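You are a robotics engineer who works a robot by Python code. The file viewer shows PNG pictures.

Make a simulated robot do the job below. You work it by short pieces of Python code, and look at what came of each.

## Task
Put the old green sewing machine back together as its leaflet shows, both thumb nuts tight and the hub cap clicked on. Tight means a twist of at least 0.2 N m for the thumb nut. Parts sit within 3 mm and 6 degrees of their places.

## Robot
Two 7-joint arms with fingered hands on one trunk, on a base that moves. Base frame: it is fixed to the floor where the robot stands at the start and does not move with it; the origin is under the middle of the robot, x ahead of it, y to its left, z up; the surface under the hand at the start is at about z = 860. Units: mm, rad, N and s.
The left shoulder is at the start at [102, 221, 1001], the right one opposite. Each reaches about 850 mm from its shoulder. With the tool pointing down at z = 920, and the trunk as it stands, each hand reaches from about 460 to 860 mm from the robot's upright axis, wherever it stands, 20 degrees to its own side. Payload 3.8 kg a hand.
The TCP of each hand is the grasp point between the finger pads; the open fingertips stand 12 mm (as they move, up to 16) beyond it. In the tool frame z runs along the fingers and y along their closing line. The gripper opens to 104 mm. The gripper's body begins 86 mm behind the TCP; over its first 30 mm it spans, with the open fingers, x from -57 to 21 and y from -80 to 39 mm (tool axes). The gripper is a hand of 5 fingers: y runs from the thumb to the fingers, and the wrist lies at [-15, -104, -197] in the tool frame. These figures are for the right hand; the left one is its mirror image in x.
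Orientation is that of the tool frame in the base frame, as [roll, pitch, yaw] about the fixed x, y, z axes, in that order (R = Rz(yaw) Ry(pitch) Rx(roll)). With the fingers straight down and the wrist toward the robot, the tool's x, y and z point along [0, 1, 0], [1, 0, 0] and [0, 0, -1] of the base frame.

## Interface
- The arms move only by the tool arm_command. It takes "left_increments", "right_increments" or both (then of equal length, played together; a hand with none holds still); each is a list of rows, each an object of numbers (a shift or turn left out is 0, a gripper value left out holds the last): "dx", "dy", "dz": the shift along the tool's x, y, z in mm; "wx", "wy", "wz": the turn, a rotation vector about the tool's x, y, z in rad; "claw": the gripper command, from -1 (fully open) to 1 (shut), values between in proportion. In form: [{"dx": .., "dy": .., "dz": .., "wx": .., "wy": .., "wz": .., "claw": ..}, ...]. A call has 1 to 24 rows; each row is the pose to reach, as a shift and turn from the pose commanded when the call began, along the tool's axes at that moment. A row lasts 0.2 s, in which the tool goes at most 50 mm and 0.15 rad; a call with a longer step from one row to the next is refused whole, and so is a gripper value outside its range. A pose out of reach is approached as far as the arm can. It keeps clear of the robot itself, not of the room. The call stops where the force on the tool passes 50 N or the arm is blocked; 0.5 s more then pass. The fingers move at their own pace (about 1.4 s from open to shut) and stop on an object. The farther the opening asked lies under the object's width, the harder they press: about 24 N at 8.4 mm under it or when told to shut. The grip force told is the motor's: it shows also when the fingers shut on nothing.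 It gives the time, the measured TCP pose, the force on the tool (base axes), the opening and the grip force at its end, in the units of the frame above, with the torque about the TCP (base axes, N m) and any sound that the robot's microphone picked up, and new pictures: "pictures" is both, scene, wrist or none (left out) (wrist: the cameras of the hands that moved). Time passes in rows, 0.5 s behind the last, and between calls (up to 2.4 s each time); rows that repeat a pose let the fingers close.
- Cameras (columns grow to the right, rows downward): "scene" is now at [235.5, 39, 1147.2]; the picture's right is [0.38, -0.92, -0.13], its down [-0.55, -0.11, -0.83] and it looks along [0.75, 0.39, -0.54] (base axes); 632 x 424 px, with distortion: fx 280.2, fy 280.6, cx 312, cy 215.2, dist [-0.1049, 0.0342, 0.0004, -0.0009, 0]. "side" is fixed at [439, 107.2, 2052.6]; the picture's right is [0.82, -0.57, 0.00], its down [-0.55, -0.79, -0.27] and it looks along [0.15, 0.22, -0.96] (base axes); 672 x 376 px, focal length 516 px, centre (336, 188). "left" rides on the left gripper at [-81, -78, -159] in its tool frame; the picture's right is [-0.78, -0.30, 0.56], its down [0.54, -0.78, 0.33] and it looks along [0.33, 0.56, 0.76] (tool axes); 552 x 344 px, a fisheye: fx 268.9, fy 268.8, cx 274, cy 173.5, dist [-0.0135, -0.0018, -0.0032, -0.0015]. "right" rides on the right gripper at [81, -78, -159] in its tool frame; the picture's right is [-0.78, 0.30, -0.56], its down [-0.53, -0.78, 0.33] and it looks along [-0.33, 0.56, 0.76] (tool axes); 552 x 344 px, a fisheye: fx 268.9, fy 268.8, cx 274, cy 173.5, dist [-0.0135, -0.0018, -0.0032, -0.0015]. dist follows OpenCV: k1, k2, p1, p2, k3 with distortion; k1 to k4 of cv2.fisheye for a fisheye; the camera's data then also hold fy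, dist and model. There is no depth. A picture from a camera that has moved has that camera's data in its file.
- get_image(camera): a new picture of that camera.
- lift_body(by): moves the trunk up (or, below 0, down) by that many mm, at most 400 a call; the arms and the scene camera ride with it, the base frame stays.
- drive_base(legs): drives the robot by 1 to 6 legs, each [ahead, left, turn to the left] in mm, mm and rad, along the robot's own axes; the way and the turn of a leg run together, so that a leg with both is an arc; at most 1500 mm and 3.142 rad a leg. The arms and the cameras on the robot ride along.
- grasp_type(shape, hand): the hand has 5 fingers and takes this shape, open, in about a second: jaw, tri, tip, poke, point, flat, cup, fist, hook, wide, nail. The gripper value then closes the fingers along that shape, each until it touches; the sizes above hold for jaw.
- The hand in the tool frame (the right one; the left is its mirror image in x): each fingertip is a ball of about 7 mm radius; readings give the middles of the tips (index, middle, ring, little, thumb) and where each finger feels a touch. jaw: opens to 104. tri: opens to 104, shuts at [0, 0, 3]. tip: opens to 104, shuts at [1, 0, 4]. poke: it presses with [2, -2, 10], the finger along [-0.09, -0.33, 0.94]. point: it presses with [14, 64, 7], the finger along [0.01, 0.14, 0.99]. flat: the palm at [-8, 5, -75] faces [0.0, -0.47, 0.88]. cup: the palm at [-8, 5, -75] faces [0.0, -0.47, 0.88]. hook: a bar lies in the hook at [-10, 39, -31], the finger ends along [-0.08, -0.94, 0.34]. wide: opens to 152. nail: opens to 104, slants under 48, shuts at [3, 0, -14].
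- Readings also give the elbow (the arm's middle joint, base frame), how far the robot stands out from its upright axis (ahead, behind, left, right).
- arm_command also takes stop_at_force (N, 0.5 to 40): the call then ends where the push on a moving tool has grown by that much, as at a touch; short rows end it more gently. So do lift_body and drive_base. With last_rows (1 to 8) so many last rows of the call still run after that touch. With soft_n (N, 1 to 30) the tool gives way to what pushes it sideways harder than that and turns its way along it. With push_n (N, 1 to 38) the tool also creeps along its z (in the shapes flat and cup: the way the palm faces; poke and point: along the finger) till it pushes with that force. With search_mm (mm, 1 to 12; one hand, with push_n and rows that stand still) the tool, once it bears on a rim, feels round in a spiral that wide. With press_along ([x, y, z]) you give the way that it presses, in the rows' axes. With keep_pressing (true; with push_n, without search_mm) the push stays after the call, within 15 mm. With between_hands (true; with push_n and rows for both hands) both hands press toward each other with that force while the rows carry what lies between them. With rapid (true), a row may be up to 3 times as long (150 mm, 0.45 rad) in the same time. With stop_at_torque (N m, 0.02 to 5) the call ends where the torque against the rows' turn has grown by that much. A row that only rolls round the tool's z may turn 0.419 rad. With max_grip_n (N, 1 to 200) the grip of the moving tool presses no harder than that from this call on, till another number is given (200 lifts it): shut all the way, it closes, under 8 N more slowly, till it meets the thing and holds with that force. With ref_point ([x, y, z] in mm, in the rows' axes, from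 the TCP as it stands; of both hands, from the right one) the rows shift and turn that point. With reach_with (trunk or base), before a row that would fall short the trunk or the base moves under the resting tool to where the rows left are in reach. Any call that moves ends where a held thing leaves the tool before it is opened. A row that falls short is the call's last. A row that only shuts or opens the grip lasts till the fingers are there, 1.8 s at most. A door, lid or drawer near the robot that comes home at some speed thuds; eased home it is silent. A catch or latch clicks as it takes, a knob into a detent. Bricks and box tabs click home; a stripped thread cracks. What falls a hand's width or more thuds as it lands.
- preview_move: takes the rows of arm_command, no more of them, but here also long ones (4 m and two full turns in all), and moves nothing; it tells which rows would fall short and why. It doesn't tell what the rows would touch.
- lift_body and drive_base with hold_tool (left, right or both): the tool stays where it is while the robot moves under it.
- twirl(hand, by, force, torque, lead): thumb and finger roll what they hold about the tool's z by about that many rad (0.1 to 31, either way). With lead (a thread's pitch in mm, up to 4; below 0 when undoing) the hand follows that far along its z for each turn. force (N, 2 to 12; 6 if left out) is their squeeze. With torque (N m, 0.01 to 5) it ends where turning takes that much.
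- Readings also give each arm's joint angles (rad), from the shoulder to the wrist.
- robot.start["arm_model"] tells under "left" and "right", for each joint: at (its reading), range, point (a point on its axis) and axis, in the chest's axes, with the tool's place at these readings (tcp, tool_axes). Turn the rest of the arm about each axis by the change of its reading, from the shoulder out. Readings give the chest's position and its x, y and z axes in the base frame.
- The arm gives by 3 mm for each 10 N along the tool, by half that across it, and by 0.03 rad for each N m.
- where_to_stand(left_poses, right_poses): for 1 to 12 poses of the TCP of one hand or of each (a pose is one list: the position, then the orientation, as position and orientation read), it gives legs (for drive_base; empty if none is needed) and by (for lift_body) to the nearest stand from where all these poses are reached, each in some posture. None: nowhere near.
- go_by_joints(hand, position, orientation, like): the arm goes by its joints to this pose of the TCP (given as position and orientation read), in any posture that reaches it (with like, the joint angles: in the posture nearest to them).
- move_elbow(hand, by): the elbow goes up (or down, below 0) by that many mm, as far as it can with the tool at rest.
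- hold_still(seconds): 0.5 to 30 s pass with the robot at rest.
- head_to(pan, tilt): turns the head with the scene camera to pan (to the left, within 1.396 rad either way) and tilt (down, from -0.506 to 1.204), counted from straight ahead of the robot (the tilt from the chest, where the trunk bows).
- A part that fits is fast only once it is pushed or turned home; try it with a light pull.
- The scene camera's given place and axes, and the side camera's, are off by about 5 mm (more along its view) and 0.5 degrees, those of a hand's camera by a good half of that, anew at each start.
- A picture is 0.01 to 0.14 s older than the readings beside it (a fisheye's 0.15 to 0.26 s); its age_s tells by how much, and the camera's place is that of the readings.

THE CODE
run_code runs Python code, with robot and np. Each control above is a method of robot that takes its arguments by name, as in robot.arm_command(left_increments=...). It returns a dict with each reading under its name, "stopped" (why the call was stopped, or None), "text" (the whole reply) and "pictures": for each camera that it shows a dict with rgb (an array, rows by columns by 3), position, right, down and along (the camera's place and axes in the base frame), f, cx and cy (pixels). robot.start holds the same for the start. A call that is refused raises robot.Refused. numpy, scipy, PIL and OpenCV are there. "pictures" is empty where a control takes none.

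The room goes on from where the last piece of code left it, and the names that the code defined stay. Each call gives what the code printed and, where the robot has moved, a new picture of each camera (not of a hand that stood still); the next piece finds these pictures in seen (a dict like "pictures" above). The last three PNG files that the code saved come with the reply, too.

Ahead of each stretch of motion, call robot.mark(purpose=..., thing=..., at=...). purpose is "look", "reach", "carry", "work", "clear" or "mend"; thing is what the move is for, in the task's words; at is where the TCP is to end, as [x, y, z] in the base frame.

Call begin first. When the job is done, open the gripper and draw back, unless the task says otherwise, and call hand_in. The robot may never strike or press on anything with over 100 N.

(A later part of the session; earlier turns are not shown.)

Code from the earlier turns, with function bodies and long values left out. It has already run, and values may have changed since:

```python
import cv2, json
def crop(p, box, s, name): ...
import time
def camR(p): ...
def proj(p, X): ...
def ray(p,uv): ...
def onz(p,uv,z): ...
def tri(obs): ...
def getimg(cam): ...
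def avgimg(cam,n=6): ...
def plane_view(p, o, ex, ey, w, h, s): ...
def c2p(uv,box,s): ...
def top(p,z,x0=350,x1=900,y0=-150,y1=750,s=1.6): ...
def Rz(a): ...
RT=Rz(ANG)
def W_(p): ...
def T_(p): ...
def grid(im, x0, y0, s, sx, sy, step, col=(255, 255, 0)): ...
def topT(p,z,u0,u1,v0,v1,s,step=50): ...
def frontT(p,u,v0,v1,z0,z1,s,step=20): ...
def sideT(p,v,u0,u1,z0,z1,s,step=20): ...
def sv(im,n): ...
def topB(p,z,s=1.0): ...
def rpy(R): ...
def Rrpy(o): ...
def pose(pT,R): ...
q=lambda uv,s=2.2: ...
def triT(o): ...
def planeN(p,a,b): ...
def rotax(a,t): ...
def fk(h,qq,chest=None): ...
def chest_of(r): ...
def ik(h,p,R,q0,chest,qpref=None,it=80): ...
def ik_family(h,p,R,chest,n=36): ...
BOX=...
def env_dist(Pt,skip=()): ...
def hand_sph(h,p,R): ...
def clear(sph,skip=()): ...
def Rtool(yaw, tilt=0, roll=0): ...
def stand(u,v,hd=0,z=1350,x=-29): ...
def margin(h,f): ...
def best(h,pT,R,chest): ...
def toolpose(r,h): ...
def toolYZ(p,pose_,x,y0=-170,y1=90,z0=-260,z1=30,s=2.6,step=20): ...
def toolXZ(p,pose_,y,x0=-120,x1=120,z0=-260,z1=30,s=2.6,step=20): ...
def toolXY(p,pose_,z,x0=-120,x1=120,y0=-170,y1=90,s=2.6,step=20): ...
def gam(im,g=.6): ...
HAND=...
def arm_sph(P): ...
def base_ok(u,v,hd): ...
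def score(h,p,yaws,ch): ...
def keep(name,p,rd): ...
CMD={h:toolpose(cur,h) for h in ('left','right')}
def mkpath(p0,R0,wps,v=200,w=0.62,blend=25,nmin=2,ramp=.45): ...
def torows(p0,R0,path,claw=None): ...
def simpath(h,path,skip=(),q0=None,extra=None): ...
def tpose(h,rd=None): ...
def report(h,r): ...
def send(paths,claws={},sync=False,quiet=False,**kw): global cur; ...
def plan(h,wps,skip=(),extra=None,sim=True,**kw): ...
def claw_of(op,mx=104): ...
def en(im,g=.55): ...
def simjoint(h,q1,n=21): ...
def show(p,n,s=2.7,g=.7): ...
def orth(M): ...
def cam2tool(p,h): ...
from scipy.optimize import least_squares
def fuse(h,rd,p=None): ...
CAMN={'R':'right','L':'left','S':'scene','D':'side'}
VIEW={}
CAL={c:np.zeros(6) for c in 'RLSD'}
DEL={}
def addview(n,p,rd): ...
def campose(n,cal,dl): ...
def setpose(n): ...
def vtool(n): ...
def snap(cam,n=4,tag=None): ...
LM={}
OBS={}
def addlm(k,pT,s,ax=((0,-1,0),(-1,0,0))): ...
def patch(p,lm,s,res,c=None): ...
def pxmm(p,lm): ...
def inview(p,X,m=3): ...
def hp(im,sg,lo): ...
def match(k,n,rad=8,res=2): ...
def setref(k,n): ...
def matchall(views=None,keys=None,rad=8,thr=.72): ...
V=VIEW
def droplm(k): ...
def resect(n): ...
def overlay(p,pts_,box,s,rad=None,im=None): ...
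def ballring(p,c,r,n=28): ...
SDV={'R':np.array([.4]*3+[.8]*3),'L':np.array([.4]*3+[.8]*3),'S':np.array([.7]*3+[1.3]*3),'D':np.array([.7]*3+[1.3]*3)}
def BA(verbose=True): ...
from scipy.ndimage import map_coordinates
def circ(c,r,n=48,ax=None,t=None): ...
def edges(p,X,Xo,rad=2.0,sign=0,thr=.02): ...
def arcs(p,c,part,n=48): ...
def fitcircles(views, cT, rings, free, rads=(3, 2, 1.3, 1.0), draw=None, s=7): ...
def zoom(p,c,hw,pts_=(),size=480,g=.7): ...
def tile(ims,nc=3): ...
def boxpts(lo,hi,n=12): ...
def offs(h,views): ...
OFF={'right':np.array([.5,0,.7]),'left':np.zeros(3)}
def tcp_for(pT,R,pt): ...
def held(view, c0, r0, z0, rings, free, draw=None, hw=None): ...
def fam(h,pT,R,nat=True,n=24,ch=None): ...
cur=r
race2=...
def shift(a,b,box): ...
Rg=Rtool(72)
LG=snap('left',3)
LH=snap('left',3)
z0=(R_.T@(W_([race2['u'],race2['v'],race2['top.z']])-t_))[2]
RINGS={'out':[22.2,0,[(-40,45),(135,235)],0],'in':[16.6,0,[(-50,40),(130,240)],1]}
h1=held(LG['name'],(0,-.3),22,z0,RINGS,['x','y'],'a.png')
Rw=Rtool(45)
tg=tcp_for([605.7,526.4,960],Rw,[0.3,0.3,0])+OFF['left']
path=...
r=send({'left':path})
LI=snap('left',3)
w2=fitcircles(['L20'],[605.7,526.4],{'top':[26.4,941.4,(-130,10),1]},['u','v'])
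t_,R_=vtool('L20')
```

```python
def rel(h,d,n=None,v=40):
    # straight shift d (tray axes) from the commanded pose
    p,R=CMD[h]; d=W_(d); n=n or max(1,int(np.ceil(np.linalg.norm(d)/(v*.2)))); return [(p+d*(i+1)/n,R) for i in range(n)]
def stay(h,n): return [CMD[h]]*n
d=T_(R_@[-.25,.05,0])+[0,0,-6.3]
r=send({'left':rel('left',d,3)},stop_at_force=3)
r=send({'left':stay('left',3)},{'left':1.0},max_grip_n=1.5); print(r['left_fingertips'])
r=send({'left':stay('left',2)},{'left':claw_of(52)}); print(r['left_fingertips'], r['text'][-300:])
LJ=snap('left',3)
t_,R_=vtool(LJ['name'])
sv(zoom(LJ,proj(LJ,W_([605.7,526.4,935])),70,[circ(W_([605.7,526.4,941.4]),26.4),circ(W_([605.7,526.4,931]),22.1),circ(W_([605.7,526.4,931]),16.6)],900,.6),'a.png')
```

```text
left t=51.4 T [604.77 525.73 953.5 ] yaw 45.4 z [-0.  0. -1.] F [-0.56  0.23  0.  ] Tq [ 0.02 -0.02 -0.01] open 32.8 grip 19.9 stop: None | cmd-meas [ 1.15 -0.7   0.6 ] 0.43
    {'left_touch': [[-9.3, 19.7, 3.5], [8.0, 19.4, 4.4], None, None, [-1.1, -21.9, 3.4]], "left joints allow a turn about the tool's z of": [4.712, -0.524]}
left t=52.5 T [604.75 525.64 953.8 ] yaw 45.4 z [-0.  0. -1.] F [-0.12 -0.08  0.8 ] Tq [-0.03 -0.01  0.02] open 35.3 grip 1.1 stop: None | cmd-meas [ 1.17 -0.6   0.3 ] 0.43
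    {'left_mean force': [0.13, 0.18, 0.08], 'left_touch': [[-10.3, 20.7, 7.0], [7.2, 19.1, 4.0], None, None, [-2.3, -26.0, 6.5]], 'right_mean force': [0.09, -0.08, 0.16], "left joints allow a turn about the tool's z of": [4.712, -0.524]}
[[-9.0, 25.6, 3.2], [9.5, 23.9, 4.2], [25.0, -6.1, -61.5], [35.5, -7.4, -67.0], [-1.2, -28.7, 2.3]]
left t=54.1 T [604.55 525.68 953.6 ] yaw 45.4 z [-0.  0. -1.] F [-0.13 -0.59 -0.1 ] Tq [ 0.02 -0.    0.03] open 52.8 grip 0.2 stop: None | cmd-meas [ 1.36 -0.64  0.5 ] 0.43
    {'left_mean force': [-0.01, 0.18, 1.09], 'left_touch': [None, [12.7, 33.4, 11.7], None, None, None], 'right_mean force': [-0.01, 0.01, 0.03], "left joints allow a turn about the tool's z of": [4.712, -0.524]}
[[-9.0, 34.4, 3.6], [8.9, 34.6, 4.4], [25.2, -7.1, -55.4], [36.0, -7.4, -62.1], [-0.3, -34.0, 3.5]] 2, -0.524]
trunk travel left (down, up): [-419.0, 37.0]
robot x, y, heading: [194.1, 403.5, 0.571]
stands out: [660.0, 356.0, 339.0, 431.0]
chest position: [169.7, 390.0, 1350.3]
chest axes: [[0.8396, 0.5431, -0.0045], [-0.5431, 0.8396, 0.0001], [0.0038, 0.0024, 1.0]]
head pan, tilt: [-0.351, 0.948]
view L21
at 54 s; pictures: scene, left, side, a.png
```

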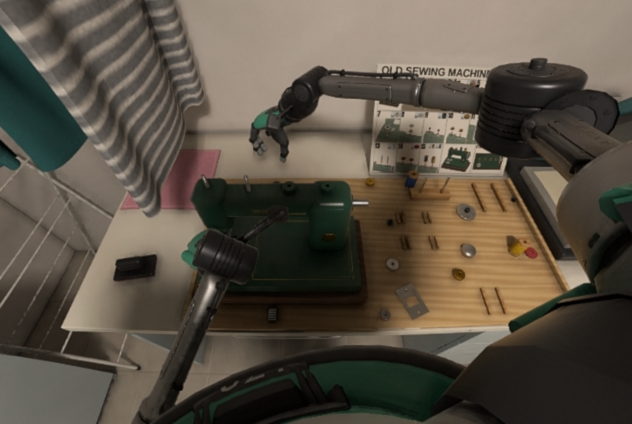

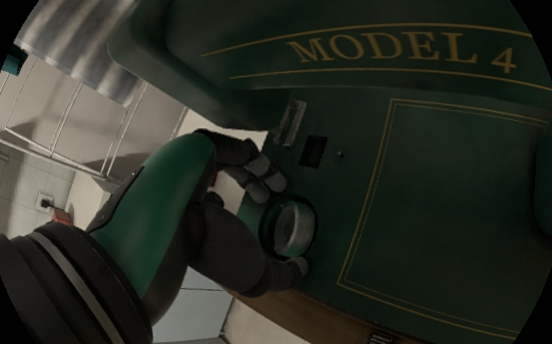

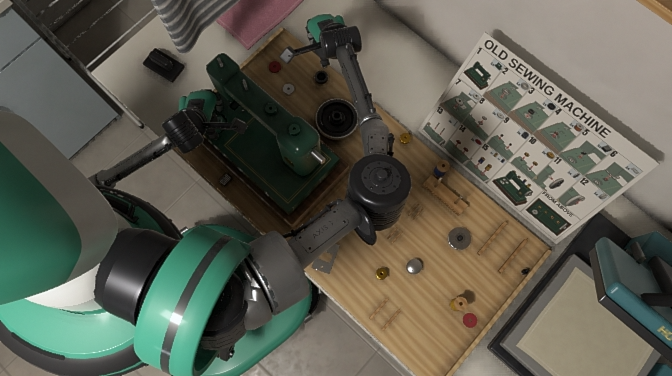

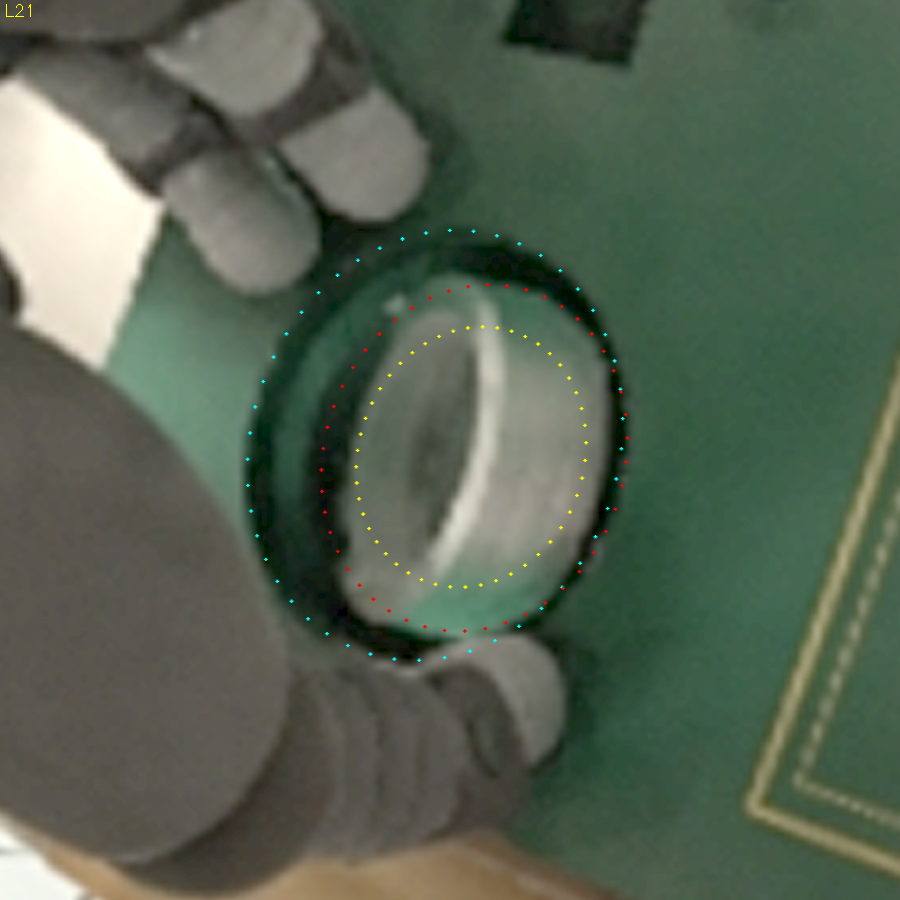

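```python
matchall(['L21'],rad=3,thr=.68); BA(False); print(T_(vtool('L21')[0]))
p=V['L21']; c0=proj(p,W_([605.7,526.4,935]))
def zp(x,y,c=c0,hw=70,size=900): return np.array([c[0]-hw+x*2*hw/size,c[1]-hw+y*2*hw/size])
top_near=[zp(*a) for a in [(492,315),(503,380),(497,450),(478,510),(448,563)]]
top_far=[zp(*a) for a in [(445,278),(400,315),(362,400),(345,480),(342,560),(365,615)]]
bot=[zp(*a) for a in [(575,325),(604,380),(606,450),(593,520),(565,580),(520,622)]]
inn=[zp(*a) for a in [(470,330),(478,390),(471,455),(452,510),(425,560)]]
def cyl(x):
    ax=W_([np.sin(x[3]),np.sin(x[4]),np.sqrt(1-np.sin(x[3])**2-np.sin(x[4])**2)]); return W_(x[:3]),ax
def dcirc(p,c,r,ax,uvs):
    P=proj(p,circ(c,r,720,ax)); return np.array([np.min(np.linalg.norm(P-u,axis=1)) for u in uvs])
def f(x):
    c,ax=cyl(x); return np.r_[dcirc(p,c,22.1,ax,top_near+top_far),dcirc(p,c-13.6*ax,22.1,ax,bot),dcirc(p,c,16.6,ax,inn),(x[0]-605.7)/6,(x[1]-529)/6]
so=least_squares(f,[605.7,529,938,0,.45],diff_step=None,x_scale=[1,1,1,.03,.03],jac='3-point'); print(so.x,np.degrees(so.x[3:]),np.abs(so.fun).mean())
c,ax=cyl(so.x); aT=T_(ax); th=np.arccos(aT[2]); dh=-aT[:2]/np.linalg.norm(aT[:2]); print('tilt',np.degrees(th),'high dir',dh)
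e_=np.r_[dh*np.cos(th),np.sin(th)]
for nm,pt in [('high top',T_(c)+22.1*e_),('high bot',T_(c)+22.1*e_-13.6*aT),('low top',T_(c)-22.1*e_),('low bot',T_(c)-22.1*e_-13.6*aT)]: print(nm,pt,'radial',(pt[:2]-[605.7,526.4])@dh)
SB=snap('scene',4); DB=snap('side',4)
sv(tile([zoom(pp,proj(pp,W_([605.7,526.4,935])),hw,[circ(c,22.1,36,ax),circ(c-13.6*ax,22.1,36,ax),circ(c,16.6,36,ax)],480,.6) for pp,hw in [(p,40),(SB,22),(DB,22)]]),'a.png')
```

```text
[606.05 525.29 953.96]
[604.42 530.43 936.36  -0.09   0.57] [-5.08 32.63] 0.3922986961107921
tilt 33.12647737988057 high dir [ 0.16 -0.99]
high top [607.42 512.17 948.44] radial 14.320641546315285
high bot [608.62 504.84 937.05] radial 21.75289231531414
low top [601.42 548.7  924.29] radial -22.695367319473878
low bot [602.62 541.36 912.9 ] radial -15.263116550474969
view S22
view D23
at 54 s; pictures: a.png
```

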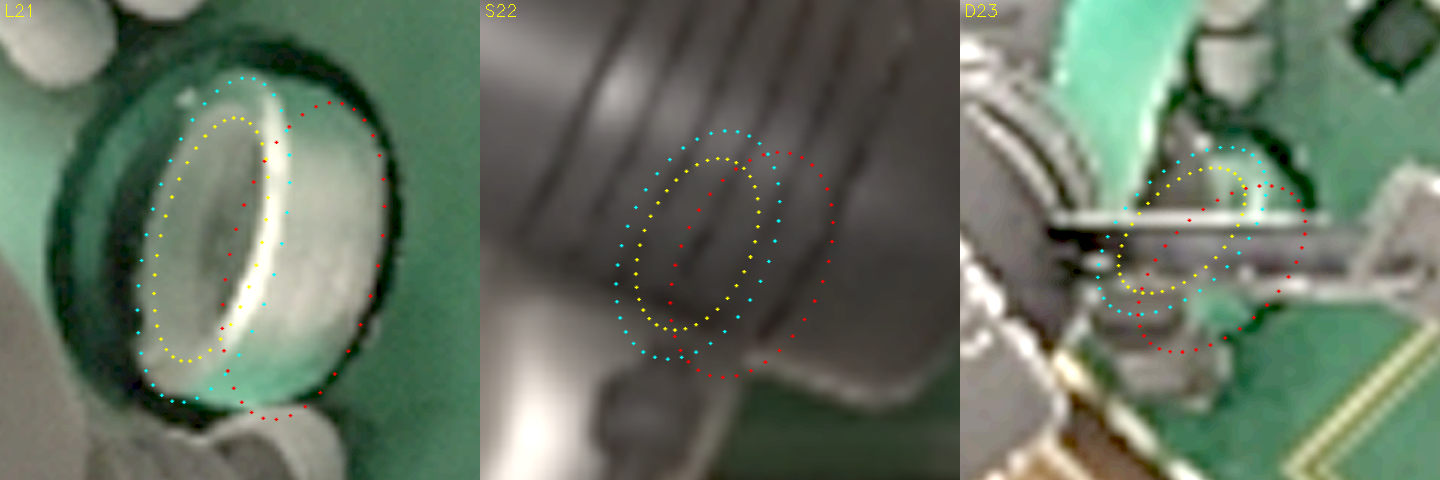

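```python
MK=['ang','zb','u0','u1','v0','v1','wu','wv','wr','su','sv','sa','sb']
M=np.array([0,941.5,580.5,726.5,271.5,474.5,605.7,526.4,26.4,669,526.8,13.2,9.3]); MSD=np.array([20,3,3,3,3,3,2,2,1,2,2,1,1.])
def mpts(M,name,t):
    ang,zb,u0,u1,v0,v1,wu,wv,wr,su,sv_,sa,sb=M; t=np.asarray(t,float); o=np.ones_like(t)
    d={'gF':lambda:(u0*o,v0+(v1-v0)*t),'gB':lambda:(u1*o,v0+(v1-v0)*t),'gL':lambda:(u0+(u1-u0)*t,v1*o),'gR':lambda:(u0+(u1-u0)*t,v0*o),
       'well':lambda:(wu+wr*np.cos(t*2*np.pi),wv+wr*np.sin(t*2*np.pi)),'sF':lambda:((su-sa)*o,sv_+sb*(2*t-1)),'sB':lambda:((su+sa)*o,sv_+sb*(2*t-1)),'sL':lambda:(su+sa*(2*t-1),(sv_+sb)*o),'sR':lambda:(su+sa*(2*t-1),(sv_-sb)*o)}
    u,v=d[name](); a=ang/1000; du,dv=u-640,v-500
    return W_(np.c_[640+du*np.cos(a)-dv*np.sin(a),500+du*np.sin(a)+dv*np.cos(a),zb*o])
CUR={}; ACT={'gF':1,'gB':1,'gL':1,'gR':1,'well':1,'sF':1,'sB':1,'sL':1,'sR':1}
def handmask(p,X):
    # points hidden by the hand's own spheres or the machine
    o=p['position']; d=X-o; Ln=np.linalg.norm(d,axis=1); d=d/Ln[:,None]; hid=np.zeros(len(X),bool)
    if 'tool' in p:
        h=CAMN[p['name'][0]]; t_,R_=vtool(p['name']); sp=hand_sph(h,t_,R_)[:-3]
        if 'rd' in p:
            tp=np.array(p['rd'][h+'_fingertips']); sp=np.vstack([sp,np.c_[tp@R_.T+t_,np.full(5,10)],np.c_[(tp*[1,1.2,1]+[0,0,-16])@R_.T+t_,np.full(5,12)]])
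        for c in sp:
            s=(c[:3]-o)@d.T; hid|=(np.linalg.norm(c[:3]-o-d*s[:,None],axis=1)<c[3]+3)&(s<Ln+5)
    for s in np.linspace(.03,.95,40):
        Q=T_(X+(o-X)*s)
        for k in ('pillar','arm','head','foot'): hid|=((Q>np.array(BOX[k][0])-2)&(Q<np.array(BOX[k][1])+2)).all(1)
    return hid
def curves(n,rad=2.5,names=None):
    p=V[n]; out=[]; im=p['rgb'].astype(float); yel=np.log(im[...,0]+8)
    for name in names or [k for k in ACT if ACT[k]]:
        t=np.linspace(.03,.97,36) if name[0]=='g' else (np.linspace(0,1,40,endpoint=False) if name=='well' else np.linspace(.2,.8,5))
        X=mpts(M,name,t); uv=proj(p,X); tg=proj(p,mpts(M,name,t+1e-3))-uv; nr=np.c_[tg[:,1],-tg[:,0]]; nr/=np.linalg.norm(nr,axis=1)[:,None]
        cen=mpts(M,'gF',[.5])[0]*.5+mpts(M,'gB',[.5])[0]*.5 if name[0]=='g' else W_([M[6],M[7],M[1]]) if name=='well' else W_([M[9],M[10],M[1]])
        Xo=X+(X-cen)/np.linalg.norm(X-cen,axis=1)[:,None]; sg=((proj(p,Xo)-uv)*nr).sum(1); nr*=np.sign(sg)[:,None]
        ok=np.array([inview(p,x,5) for x in X])&~handmask(p,X)&(np.linalg.norm(X-p['position'],axis=1)<330)
        if not ok.any(): continue
        if name[0]=='g':
            s=np.arange(-rad-1.5,rad+1.51,.25); I=0
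            for a in (-1,0,1):
                Q=uv[:,None]+s[None,:,None]*nr[:,None]+a*np.c_[-nr[:,1],nr[:,0]][:,None]; I=I+map_coordinates(yel,[Q[...,1],Q[...,0]],order=3,mode='nearest')/3
            g=I[:,6:-6]-.5*(I[:,:-12]+I[:,12:]); ss=s[6:-6]; j=g.argmax(1); ok&=(j>0)&(j<len(ss)-1)&(g.max(1)>.18); jj=np.clip(j,1,len(ss)-2); ii=np.arange(len(j))
            a,b,c=g[ii,jj-1],g[ii,jj],g[ii,jj+1]; uv2=uv+(ss[jj]+.125*(a-c)/np.minimum(a-2*b+c,-1e-9))[:,None]*nr
        else:
            uv2,nr,o2=edges(p,X,Xo,min(rad,2),1,.08); ok&=o2
        if ok.sum()>1: out.append((name,t[ok],uv2[ok],nr[ok]))
    CUR[n]=out; return sum(len(o[1]) for o in out)
def BA(verbose=True):
    global M
    ks=[k for k in LM if sum(1 for a,b in OBS if a==k)>=2]; vs=[n for n in VIEW if any(b==n and a in ks for a,b in OBS) or CUR.get(n)]; cs='RLSD'
    ob={n:[a for a,b in OBS if b==n and a in ks] for n in vs}; ki={k:i for i,k in enumerate(ks)}
    x=np.r_[np.concatenate([CAL[c] for c in cs]),np.concatenate([DEL[n] for n in vs]),np.concatenate([LM[k]['p'] for k in ks]),M]; o1=24; o2=24+6*len(vs); o3=len(x)-len(M); N=len(x); M0=M.copy()
    sc={'R':[2.5]*3+[5]*3,'L':[2.5]*3+[5]*3,'S':[5]*3+[9]*3,'D':[6]*3+[9]*3}
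    UV={n:np.array([OBS[(a,n)] for a in ob[n]]).reshape(-1,2) for n in vs}; IX={n:np.array([ki[a] for a in ob[n]],int) for n in vs}
    def cam(n,cal,dl): pos,R=campose(n,cal,dl); return dict(VIEW[n],position=pos,right=R[0],down=R[1],along=R[2])
    for it in range(8):
        Hh=np.eye(N)*1e-4; g=np.zeros(N); X=x[o2:o3].reshape(-1,3); rw={}; rc={}; Mx=x[o3:]
        j=np.arange(o3,N); Hh[j,j]+=1/MSD**2; g[j]+=(Mx-M0)/MSD**2
        for i,c in enumerate(cs):
            j=np.arange(6*i,6*i+6); w=1/np.array(sc[c])**2; Hh[j,j]+=w; g[j]+=w*x[j]
        for i,n in enumerate(vs):
            jc=np.arange(6)+6*cs.index(n[0]); jv=np.arange(6)+o1+6*i; w=1/VIEW[n].get('sd',SDV[n[0]])**2; Hh[jv,jv]+=w; g[jv]+=w*x[jv]
            E=np.eye(6)*1e-2; p0=cam(n,x[jc],x[jv]); ps=[cam(n,x[jc]+E[a],x[jv]) for a in range(6)]+[cam(n,x[jc],x[jv]+E[a]) for a in range(6)]
            m=len(ob[n]); rw[n]=np.zeros((0,2))
            if m:
                Xn=X[IX[n]]; u0=proj(p0,Xn); e=u0-UV[n]; rw[n]=e; J=np.zeros((m,2,12+3*m))
                for a in range(12): J[:,:,a]=(proj(ps[a],Xn)-u0)/1e-2
                for a in range(3): J[np.arange(m),:,12+3*np.arange(m)+a]=(proj(p0,Xn+E[a,:3])-u0)/1e-2
                wt=np.repeat(1/.25**2/(1+(e**2).sum(1)/.5**2),2); J=J.reshape(2*m,-1); jj=np.r_[jc,jv,(o2+3*IX[n][:,None]+np.arange(3)).ravel()]
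                Hh[np.ix_(jj,jj)]+=J.T@(wt[:,None]*J); g[jj]+=J.T@(wt*e.ravel())
            if CUR.get(n):
                cu=CUR[n]; uv=np.vstack([c[2] for c in cu]); nr=np.vstack([c[3] for c in cu]); Xf=lambda Mm:np.vstack([mpts(Mm,c[0],c[1]) for c in cu]); Xc=Xf(Mx)
                f=lambda p,Xx:((proj(p,Xx)-uv)*nr).sum(1); e=f(p0,Xc); rc[n]=e
                J=np.stack([(f(pp,Xc)-e)/1e-2 for pp in ps]+[(f(p0,Xf(Mx+np.eye(len(M))[a]*1e-2))-e)/1e-2 for a in range(len(M))],1)
                sg=np.concatenate([np.full(len(c[1]),.4 if c[0][0]=='g' else .7) for c in cu]); wt=1/sg**2/(1+(e/.4)**2); jj=np.r_[jc,jv,np.arange(o3,N)]
                Hh[np.ix_(jj,jj)]+=J.T@(wt[:,None]*J); g[jj]+=J.T@(wt*e)
        dx=-np.linalg.solve(Hh,g); x+=dx
        if np.abs(dx).max()<.03: break
    C=np.sqrt(np.diag(np.linalg.inv(Hh))); M=x[o3:].copy()
    for i,c in enumerate(cs): CAL[c]=x[6*i:6*i+6].copy()
    for i,n in enumerate(vs): DEL[n]=x[o1+6*i:o1+6*i+6].copy()
    for k in ks: LM[k]['p']=x[o2+3*ki[k]:][:3].copy(); LM[k]['sd']=C[o2+3*ki[k]:][:3]
    for n in VIEW: setpose(n)
    for n in vs:
        for a,e in zip(ob[n],rw[n]):
            if np.linalg.norm(e)>2.0 and n!=LM[a]['ref']: OBS.pop((a,n))
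    if verbose:
        for i,c in enumerate(cs[:2]): print(c,CAL[c],'+-',C[6*i:6*i+6])
        print(dict(zip(MK,M.round(2).tolist())))
        print(' '.join('%s:%d/%.2f%s'%(n,len(ob[n]),np.median(np.linalg.norm(rw[n],axis=1)) if len(ob[n]) else 0,'|%d/%.2f'%(len(rc[n]),np.median(np.abs(rc[n]))) if n in rc else '') for n in vs[-14:]))
SDV['R']=SDV['L']=np.array([.6]*3+[1.5]*3)
near=['R8','R9','R11','R12','L13','R15','L16','L17','L18','L19','L20','L21']
t0=time.time()
for rad in (3.5,2,1.5):
    for n in near: curves(n,rad)
    BA(rad==1.5)
print(time.time()-t0)
for n in near[3:]: print(n,T_(vtool(n)[0]),(RT.T@vtool(n)[1])[:2,2]*1000,T_(DEL[n][:3]))
def showcur(n,s=2.7):
    im=en(cv2.resize(V[n]['rgb'],None,fx=s,fy=s,interpolation=cv2.INTER_CUBIC),.6)
    for c in CUR[n]:
        for a in c[2]: cv2.circle(im,tuple((((a+.5)*s-.5)*16).astype(int).tolist()),24,(255,0,0),-1,cv2.LINE_AA,4)
    return im
sv(showcur('L20'),'a.png')
```

```text
R [ 1.47  0.77 -1.99  1.26 -6.88  1.35] +- [0.76 0.57 0.83 0.99 1.03 0.92]
L [-0.25 -1.57 -1.28  0.06  2.   -0.43] +- [0.7  0.59 0.86 1.09 1.07 0.96]
{'ang': 1.38, 'zb': 941.59, 'u0': 581.53, 'u1': 722.19, 'v0': 270.95, 'v1': 472.1, 'wu': 605.71, 'wv': 526.38, 'wr': 26.71, 'su': 669.63, 'sv': 526.37, 'sa': 13.46, 'sb': 9.32}
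R7:13/0.15 R8:6/0.07|57/0.07 R9:2/0.07|41/0.04 S10:16/0.07 R11:1/0.02|29/0.03 R12:6/0.13|44/0.20 S14:4/0.15 R15:5/0.10|40/0.08 L16:3/0.23|117/0.23 L17:3/0.08|123/0.06 L18:2/0.08|109/0.09 L19:3/0.18|114/0.07 L20:2/0.15|88/0.12 L21:2/0.10|96/0.09
5.176359415054321
R12 [ 572.31  526.11 1010.72] [3.5  1.76] [-0.02  0.48  0.13]
L13 [ 510.37  773.21 1010.58] [-4.53  3.25] [ 0.01 -0.29  0.27]
R15 [ 881.34  449.68 1000.52] [-3.02 -4.15] [-0.42  0.22 -0.25]
L16 [514.79 630.64 984.99] [-1.43  3.3 ] [-0.45 -0.69  0.45]
L17 [525.17 522.69 936.3 ] [-3.63  7.14] [0.22 1.09 1.93]
L18 [525.12 519.9  885.55] [-3.16  7.52] [ 0.23 -0.16 -0.32]
L19 [525.97 520.75 909.7 ] [-4.59  7.03] [ 0.17 -0.6  -0.1 ]
L20 [605.29 526.39 957.87] [-6.95  1.58] [-0.78 -0.04 -1.21]
L21 [606.06 525.31 953.76] [-3.08  2.3 ] [0.68 0.46 0.02]
at 54 s; pictures: a.png
```

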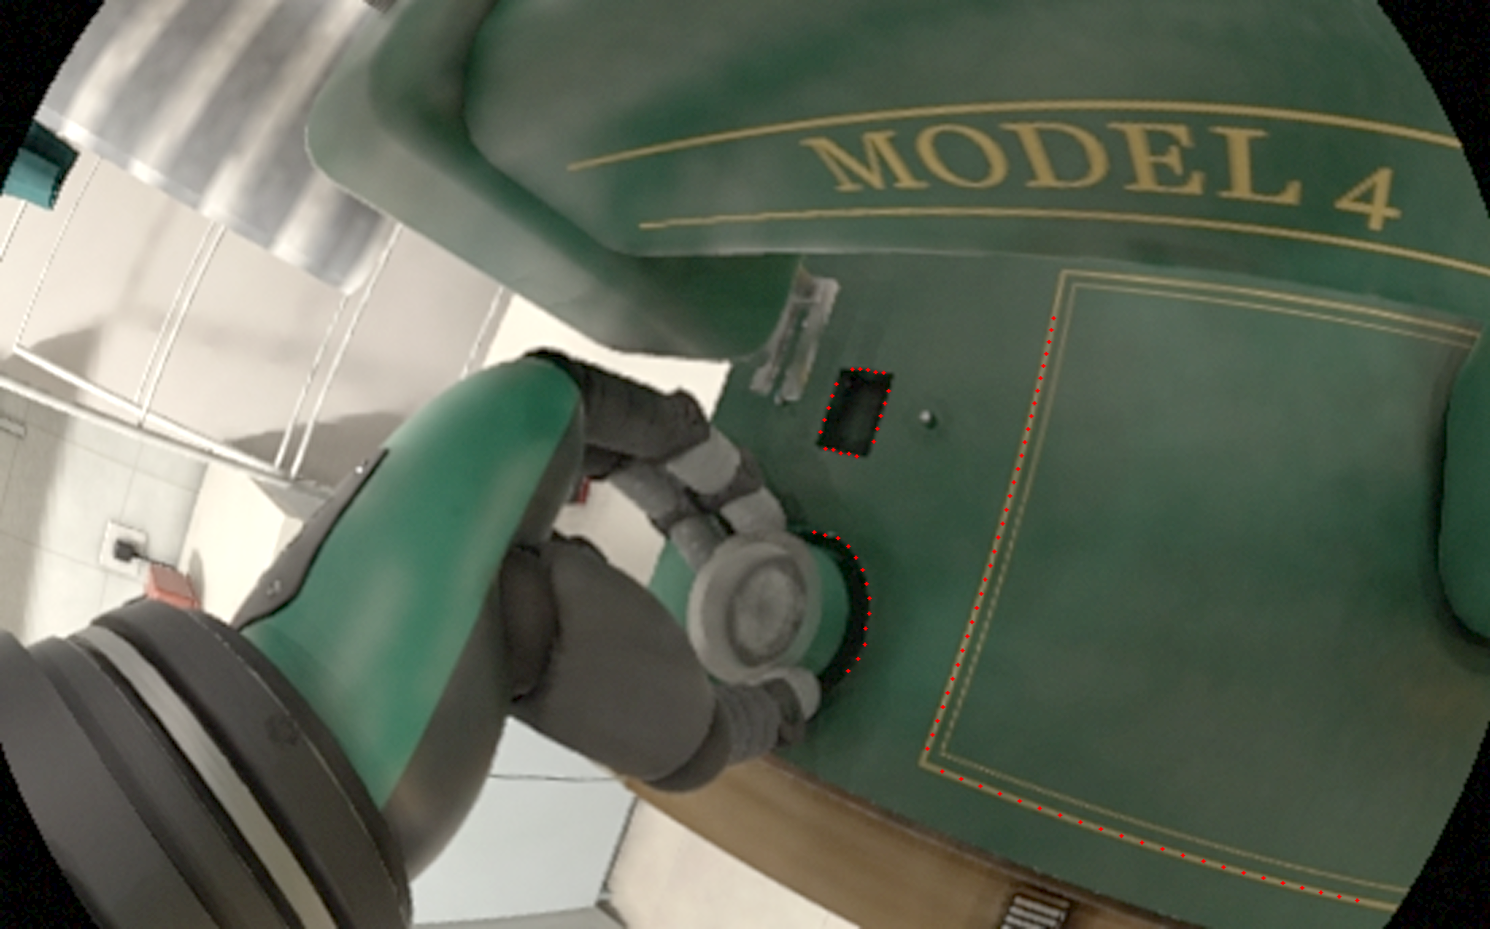

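```python
OFF['left']=np.array([-.1,-.2,.2])
robot.mark(purpose='mend',thing='hook race, tilted in the well',at=list(W_([577,496,959])))
Rw=Rtool(45); IDX=np.array([-9,34.5,4.0])
tg=tcp_for([607.2,513.9,961],Rw,IDX)+OFF['left']; print(tg)
path=plan('left',[(T_(CMD['left'][0])+[-2,-2,14],Rw),(tg+[0,0,2],Rw),(tg,Rw)],v=70,blend=8)
r=send({'left':path+[path[-1]]*2}); print(r['left_fingertips'])
def look(cam,n=3,rads=(3,1.5),ba=True):
    p=snap(cam,n); matchall([p['name']],rad=3,thr=.7)
    for rad in rads:
        if cam in('left','right'): curves(p['name'],rad)
        if ba: BA(False)
    if 'tool' in p: h=cam; t_,R_=vtool(p['name']); print(' tcp',T_(t_),'cmd-act',T_(CMD[h][0]-t_),'tilt',(RT.T@R_)[:2,2]*1000,'pts',sum(1 for a,b in OBS if b==p['name']),'crv',sum(len(c[1]) for c in CUR.get(p['name'],[])))
    return p
LK=look('left'); SK=snap('scene',5); DK=snap('side',5)
c,ax=cyl(so.x)
sv(tile([zoom(pp,proj(pp,W_([605.7,526.4,938])),hw,[circ(c,22.1,36,ax),circ(c-13.6*ax,22.1,36,ax),circ(c,16.6,36,ax)],500,.6) for pp,hw in [(LK,45),(SK,22),(DK,22)]]),'a.png')
```

```text
[576.34 495.67 965.2 ]
 sim left rows 7 ik True hand (6.5, 'head', 14, 0) arm (129.4, 'head', 11, 0) jmargin 0.27 elbow [ 216.  578. 1057.] q [-0.04  0.12 -0.81  2.1  -0.57 -1.73  1.09]
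 preview: every row is in reach
left t=56.1 T [576.83 495.78 964.4 ] yaw 45.4 z [-0.01  0.   -1.  ] F [ 0.81 -0.49 -0.3 ] Tq [-0.01  0.02  0.  ] open 52.4 grip 0.1 stop: None | cmd-meas [-0.49 -0.11  0.8 ] 0.45
    {'left_mean force': [0.1, -0.1, -0.47], 'right_mean force': [-0.22, -0.51, -0.17], "left joints allow a turn about the tool's z of": [4.887, -0.349]}
[[-9.0, 34.4, 3.6], [9.1, 33.8, 4.2], [24.5, -6.3, -55.5], [36.0, -7.4, -62.1], [-0.3, -34.0, 3.5]]
view L24
 tcp [577.38 495.49 965.14] cmd-act [-1.04  0.18  0.06] tilt [-4.12  1.27] pts 4 crv 129
view S25
view D26
at 56 s; pictures: scene, left, side, a.png
```

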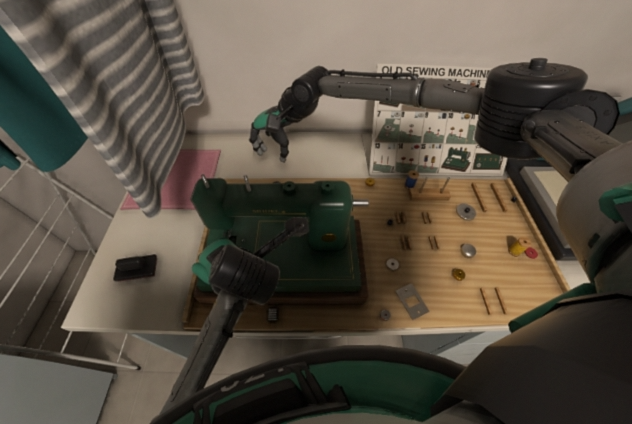

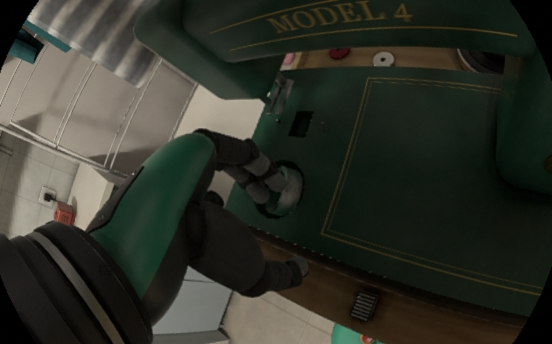

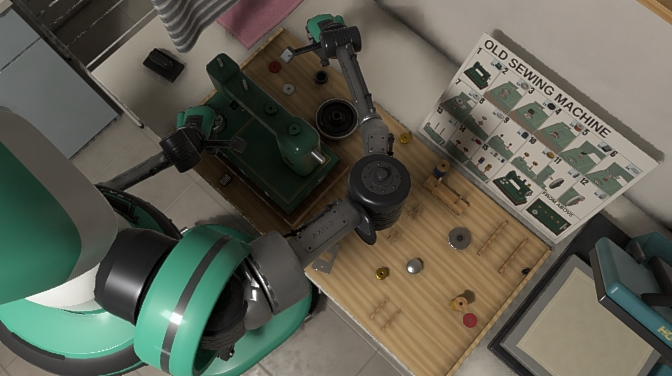

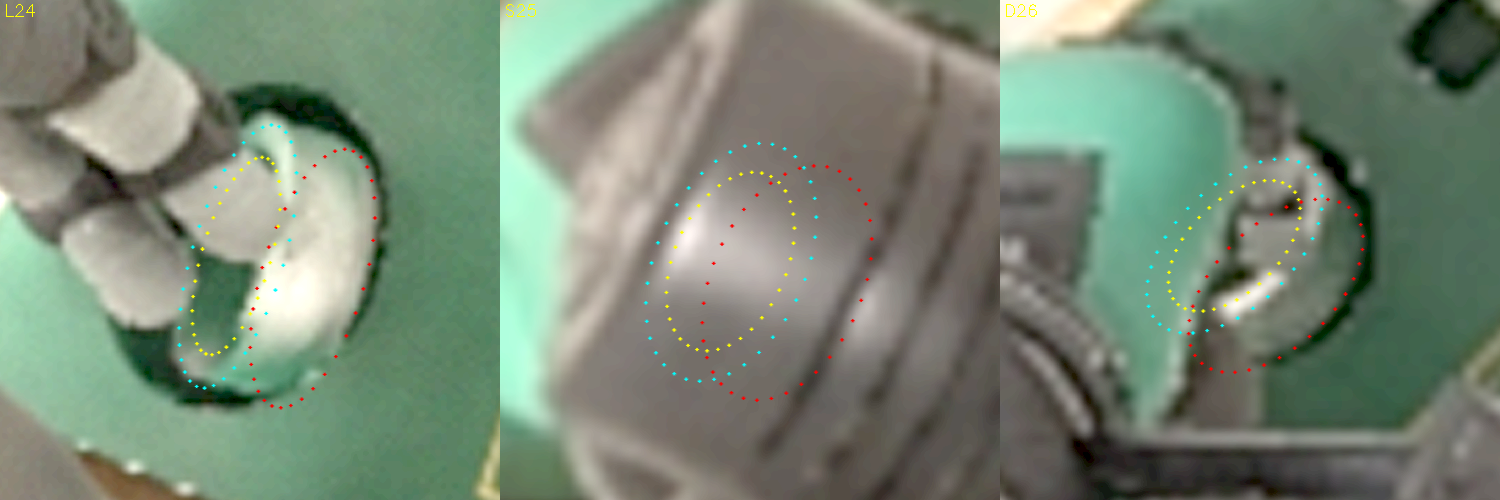

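```python
r=send({'left':rel('left',[-.5,0,-9],6)},stop_at_force=2.5)
print(r['left_fingertips'])
LK=look('left')
def touchpts(h,r,view=None):
    t_,R_=vtool(view) if view else fuse(h,r)
    return [None if a is None else T_(t_+R_@np.array(a)) for a in (r.get(h+'_touch') or [])]
print(touchpts('left',r,LK['name']))
def wellzoom(p,hw=45,pts_=(),size=700): return zoom(p,proj(p,W_([605.7,526.4,938])),hw,list(pts_),size,.6)
sv(wellzoom(LK,45,[circ(c,22.1,36,ax),circ(c-13.6*ax,22.1,36,ax)]),'a.png')
```

```text
left t=57.4 T [576.74 495.8  963.  ] yaw 45.2 z [-0.  0. -1.] F [ 0.66 -0.25  1.4 ] Tq [ 0.06 -0.06 -0.03] open 52.5 grip 0.0 stop: stopped in row 4 (left hand): the force on the tool changed by as much as was asked; the commanded pose now lies on the row's line, as far along as the tool got | cmd-meas [-0.9  -0.13 -6.8 ] 0.26
    {'left_touch': [[-10.8, 34.9, 12.6], None, None, None, None], "left joints allow a turn about the tool's z of": [4.887, -0.175], 'stopped in row 4 (left hand)': "the force on the tool changed by as much as was asked; the commanded pose now lies on the row's line, as far along as the tool got"}
[[-7.6, 33.0, 4.7], [9.1, 33.8, 4.2], [24.5, -6.3, -55.5], [36.0, -7.4, -62.1], [-0.3, -34.0, 3.5]]
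view L27
 tcp [576.71 495.37 961.76] cmd-act [0.03 0.43 1.24] tilt [-2.21  3.02] pts 5 crv 127
[array([608.88, 512.67, 949.14]), None, None, None, None]
at 57 s; pictures: scene, left, side, a.png
```

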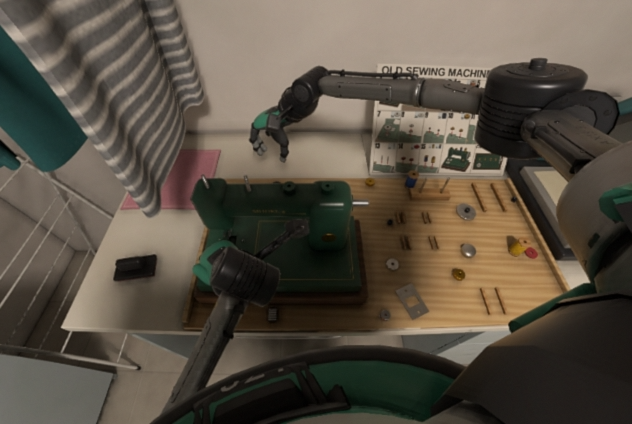

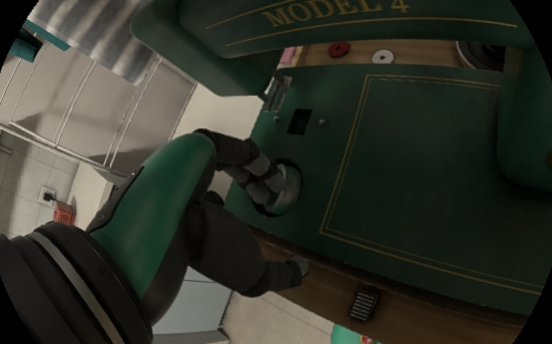

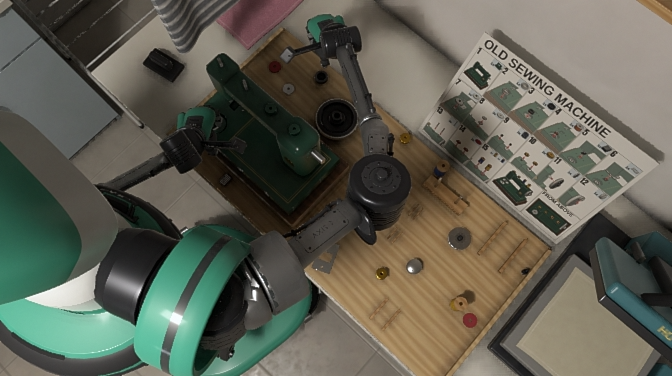

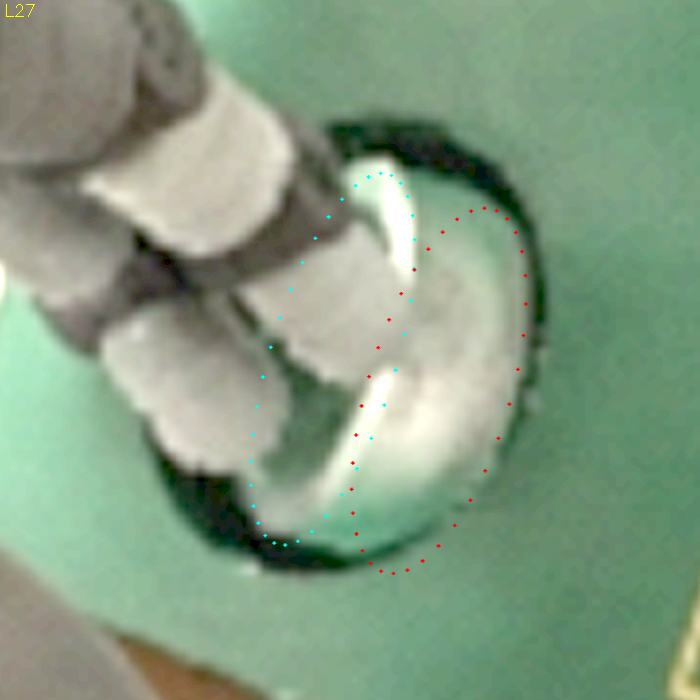

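```python
dh3=np.r_[dh,0]
r=send({'left':rel('left',dh3*7,10)},push_n=4,sync=True)
print(r['left_fingertips'])
LK=look('left'); print(touchpts('left',r,LK['name'])); DK=snap('side',4)
sv(tile([wellzoom(LK,45),wellzoom(DK,22)]),'a.png')
```

```text
left t=59.9 T [576.65 488.64 959.4 ] yaw 45.2 z [-0.    0.01 -1.  ] F [-0.51  0.01 -0.2 ] Tq [ 0.01 -0.01  0.03] open 52.5 grip 0.1 stop: None | cmd-meas [1.22 0.25 3.6 ] 0.14
    {"left joints allow a turn about the tool's z of": [4.887, -0.175]}
[[-9.6, 32.7, 4.2], [9.1, 33.8, 4.2], [24.5, -6.3, -55.5], [36.0, -7.4, -62.1], [-0.3, -34.0, 3.5]]
view L28
 tcp [577.6  488.81 960.  ] cmd-act [-0.95 -0.17 -0.6 ] tilt [-0.6   4.07] pts 6 crv 123
[]
view D29
at 60 s; pictures: scene, left, side, a.png
```

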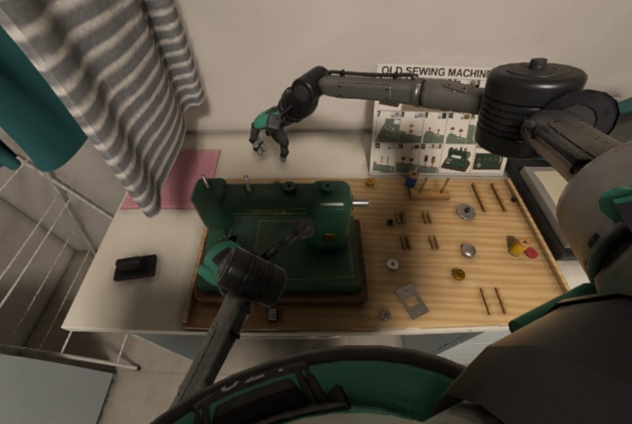

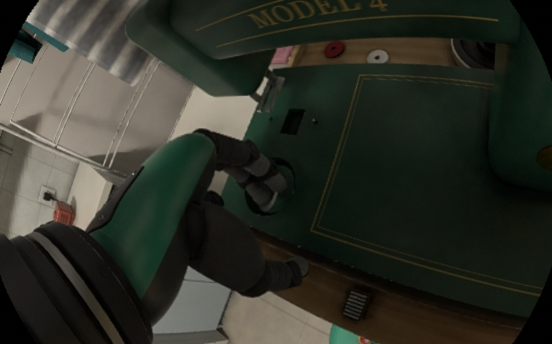

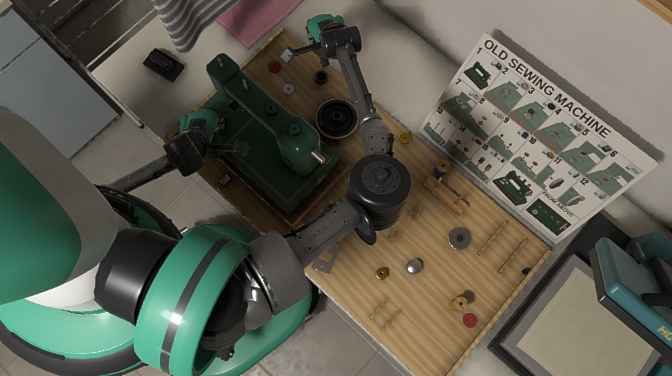

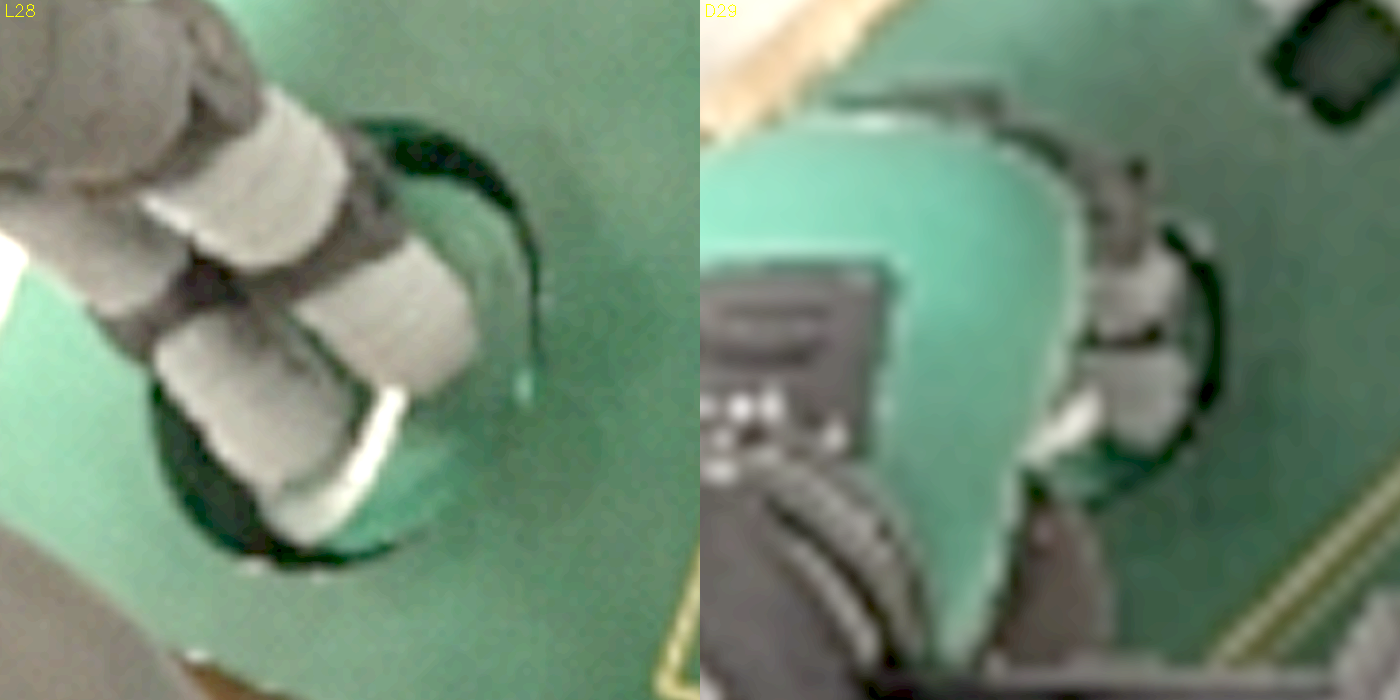

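```python
print(r['text'])
sv(tile([en(topT(V[n],945,570,640,490,560,7,10),.6) for n in ('L24','L27','L28')]),'a.png')
```

```text
clock: 59.9
left_position: [454.0, 604.3, 959.4]
left_orientation: [3.139, -0.004, 2.584]
left_wrist_force: [-0.5, -0.1, -0.2]
left_torque: [0.01, -0.01, 0.03]
left_opening: 52.5
left_finger_force: 0.1
left_shape: tri
left_fingertips: [[-9.6, 32.7, 4.2], [9.1, 33.8, 4.2], [24.5, -6.3, -55.5], [36.0, -7.4, -62.1], [-0.3, -34.0, 3.5]]
left_joint angles: [-0.033, 0.105, -0.836, 2.073, -0.585, -1.733, 1.115]
left_elbow: [87.1, 608.2, 1054.4]
right_position: [759.9, 634.9, 1001.6]
right_orientation: [-3.137, 0.0, 2.836]
right_wrist_force: [0.5, -0.5, 0.7]
right_torque: [-0.01, 0.02, -0.01]
right_opening: 45.0
right_finger_force: 0.1
right_shape: tri
right_fingertips: [[9.1, 29.6, 4.1], [-9.4, 30.2, 4.5], [-24.9, -6.6, -55.2], [-36.4, -7.8, -62.4], [-1.1, -30.8, 3.0]]
right_joint angles: [1.314, 0.606, -1.611, 1.237, 1.463, -0.684, -0.058]
right_elbow: [610.1, 241.8, 1283.5]
left joints allow a turn about the tool's z of: [4.887, -0.175]
trunk travel left (down, up): [-419.0, 37.0]
robot x, y, heading: [194.1, 403.5, 0.571]
stands out: [660.0, 356.0, 339.0, 431.0]
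chest position: [169.5, 390.0, 1350.4]
chest axes: [[0.8397, 0.5431, -0.0044], [-0.5431, 0.8397, 0.0], [0.0037, 0.0024, 1.0]]
head pan, tilt: [-0.351, 0.948]
at 60 s; pictures: a.png
```

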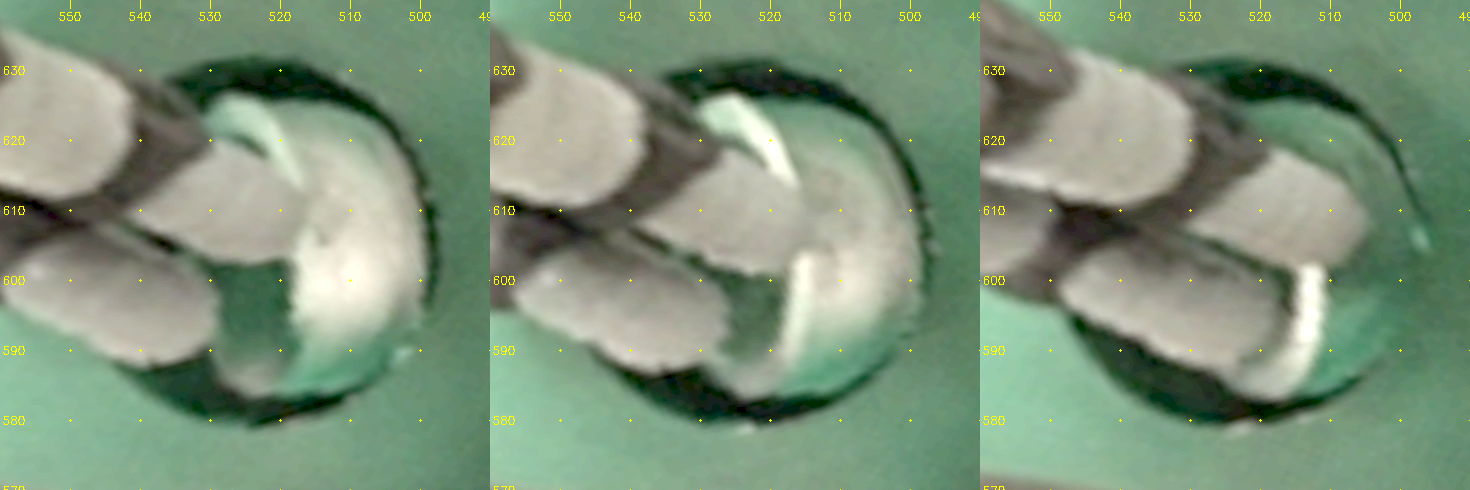

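```python
def fittilt(p,hw,size,top,inn,bot,x0,ro=22.1,ri=16.6,hh=13.8,cz=938,prior=6):
    c0=proj(p,W_([605.7,526.4,cz])); z=lambda L_:[zp(a,b,c0,hw,size) for a,b in L_]
    def f(x):
        c,ax=cyl(x); return np.r_[dcirc(p,c,ro,ax,z(top)),dcirc(p,c-hh*ax,ro,ax,z(bot)),dcirc(p,c,ri,ax,z(inn)),(x[0]-x0[0])/prior,(x[1]-x0[1])/prior]
    so=least_squares(f,x0,x_scale=[1,1,1,.03,.03],jac='3-point'); c,ax=cyl(so.x); aT=T_(ax); th=np.arccos(aT[2]); dh=-aT[:2]/np.linalg.norm(aT[:2])
    print(so.x,'res',np.abs(so.fun).mean().round(2),'tilt %.1f'%np.degrees(th),'high dir',dh); e_=np.r_[dh*np.cos(th),np.sin(th)]
    for nm,pt in [('high top',T_(c)+ro*e_),('high bot',T_(c)+ro*e_-hh*aT),('low top',T_(c)-ro*e_),('low bot',T_(c)-ro*e_-hh*aT)]: print('  ',nm,pt,'radial %.1f'%((pt[:2]-[605.7,526.4])@dh))
    return c,ax,dh
c,ax,dh=fittilt(V['L28'],45,700,[(407,397),(388,450),(357,505),(322,540),(280,535)],[(378,392),(358,445),(335,480),(297,495)],[(440,180),(490,205),(518,250),(528,310),(530,380)],[605,528,939,-.05,.4])
t_,R_=vtool('L28'); tips=np.array(cur['left_fingertips'])
print([T_(t_+R_@a) for a in tips[:2]])
sv(tile([wellzoom(pp,hw,[circ(c,22.1,36,ax),circ(c-13.8*ax,22.1,36,ax),circ(c,16.6,36,ax),ballring(pp,t_+R_@tips[0],7)]) for pp,hw in ((LK,45),(DK,22))]),'a.png')
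```

```text
[604.36 528.35 941.19  -0.22   0.39] res 0.24 tilt 25.7 high dir [ 0.5  -0.87]
   high top [614.22 511.06 950.79] radial 17.5
   high bot [617.19 505.85 938.36] radial 23.5
   low top [594.49 545.64 931.59] radial -22.3
   low bot [597.46 540.44 919.16] radial -16.3
[array([607.4 , 505.36, 955.85]), array([594.86, 519.28, 955.91])]
at 60 s; pictures: a.png
```

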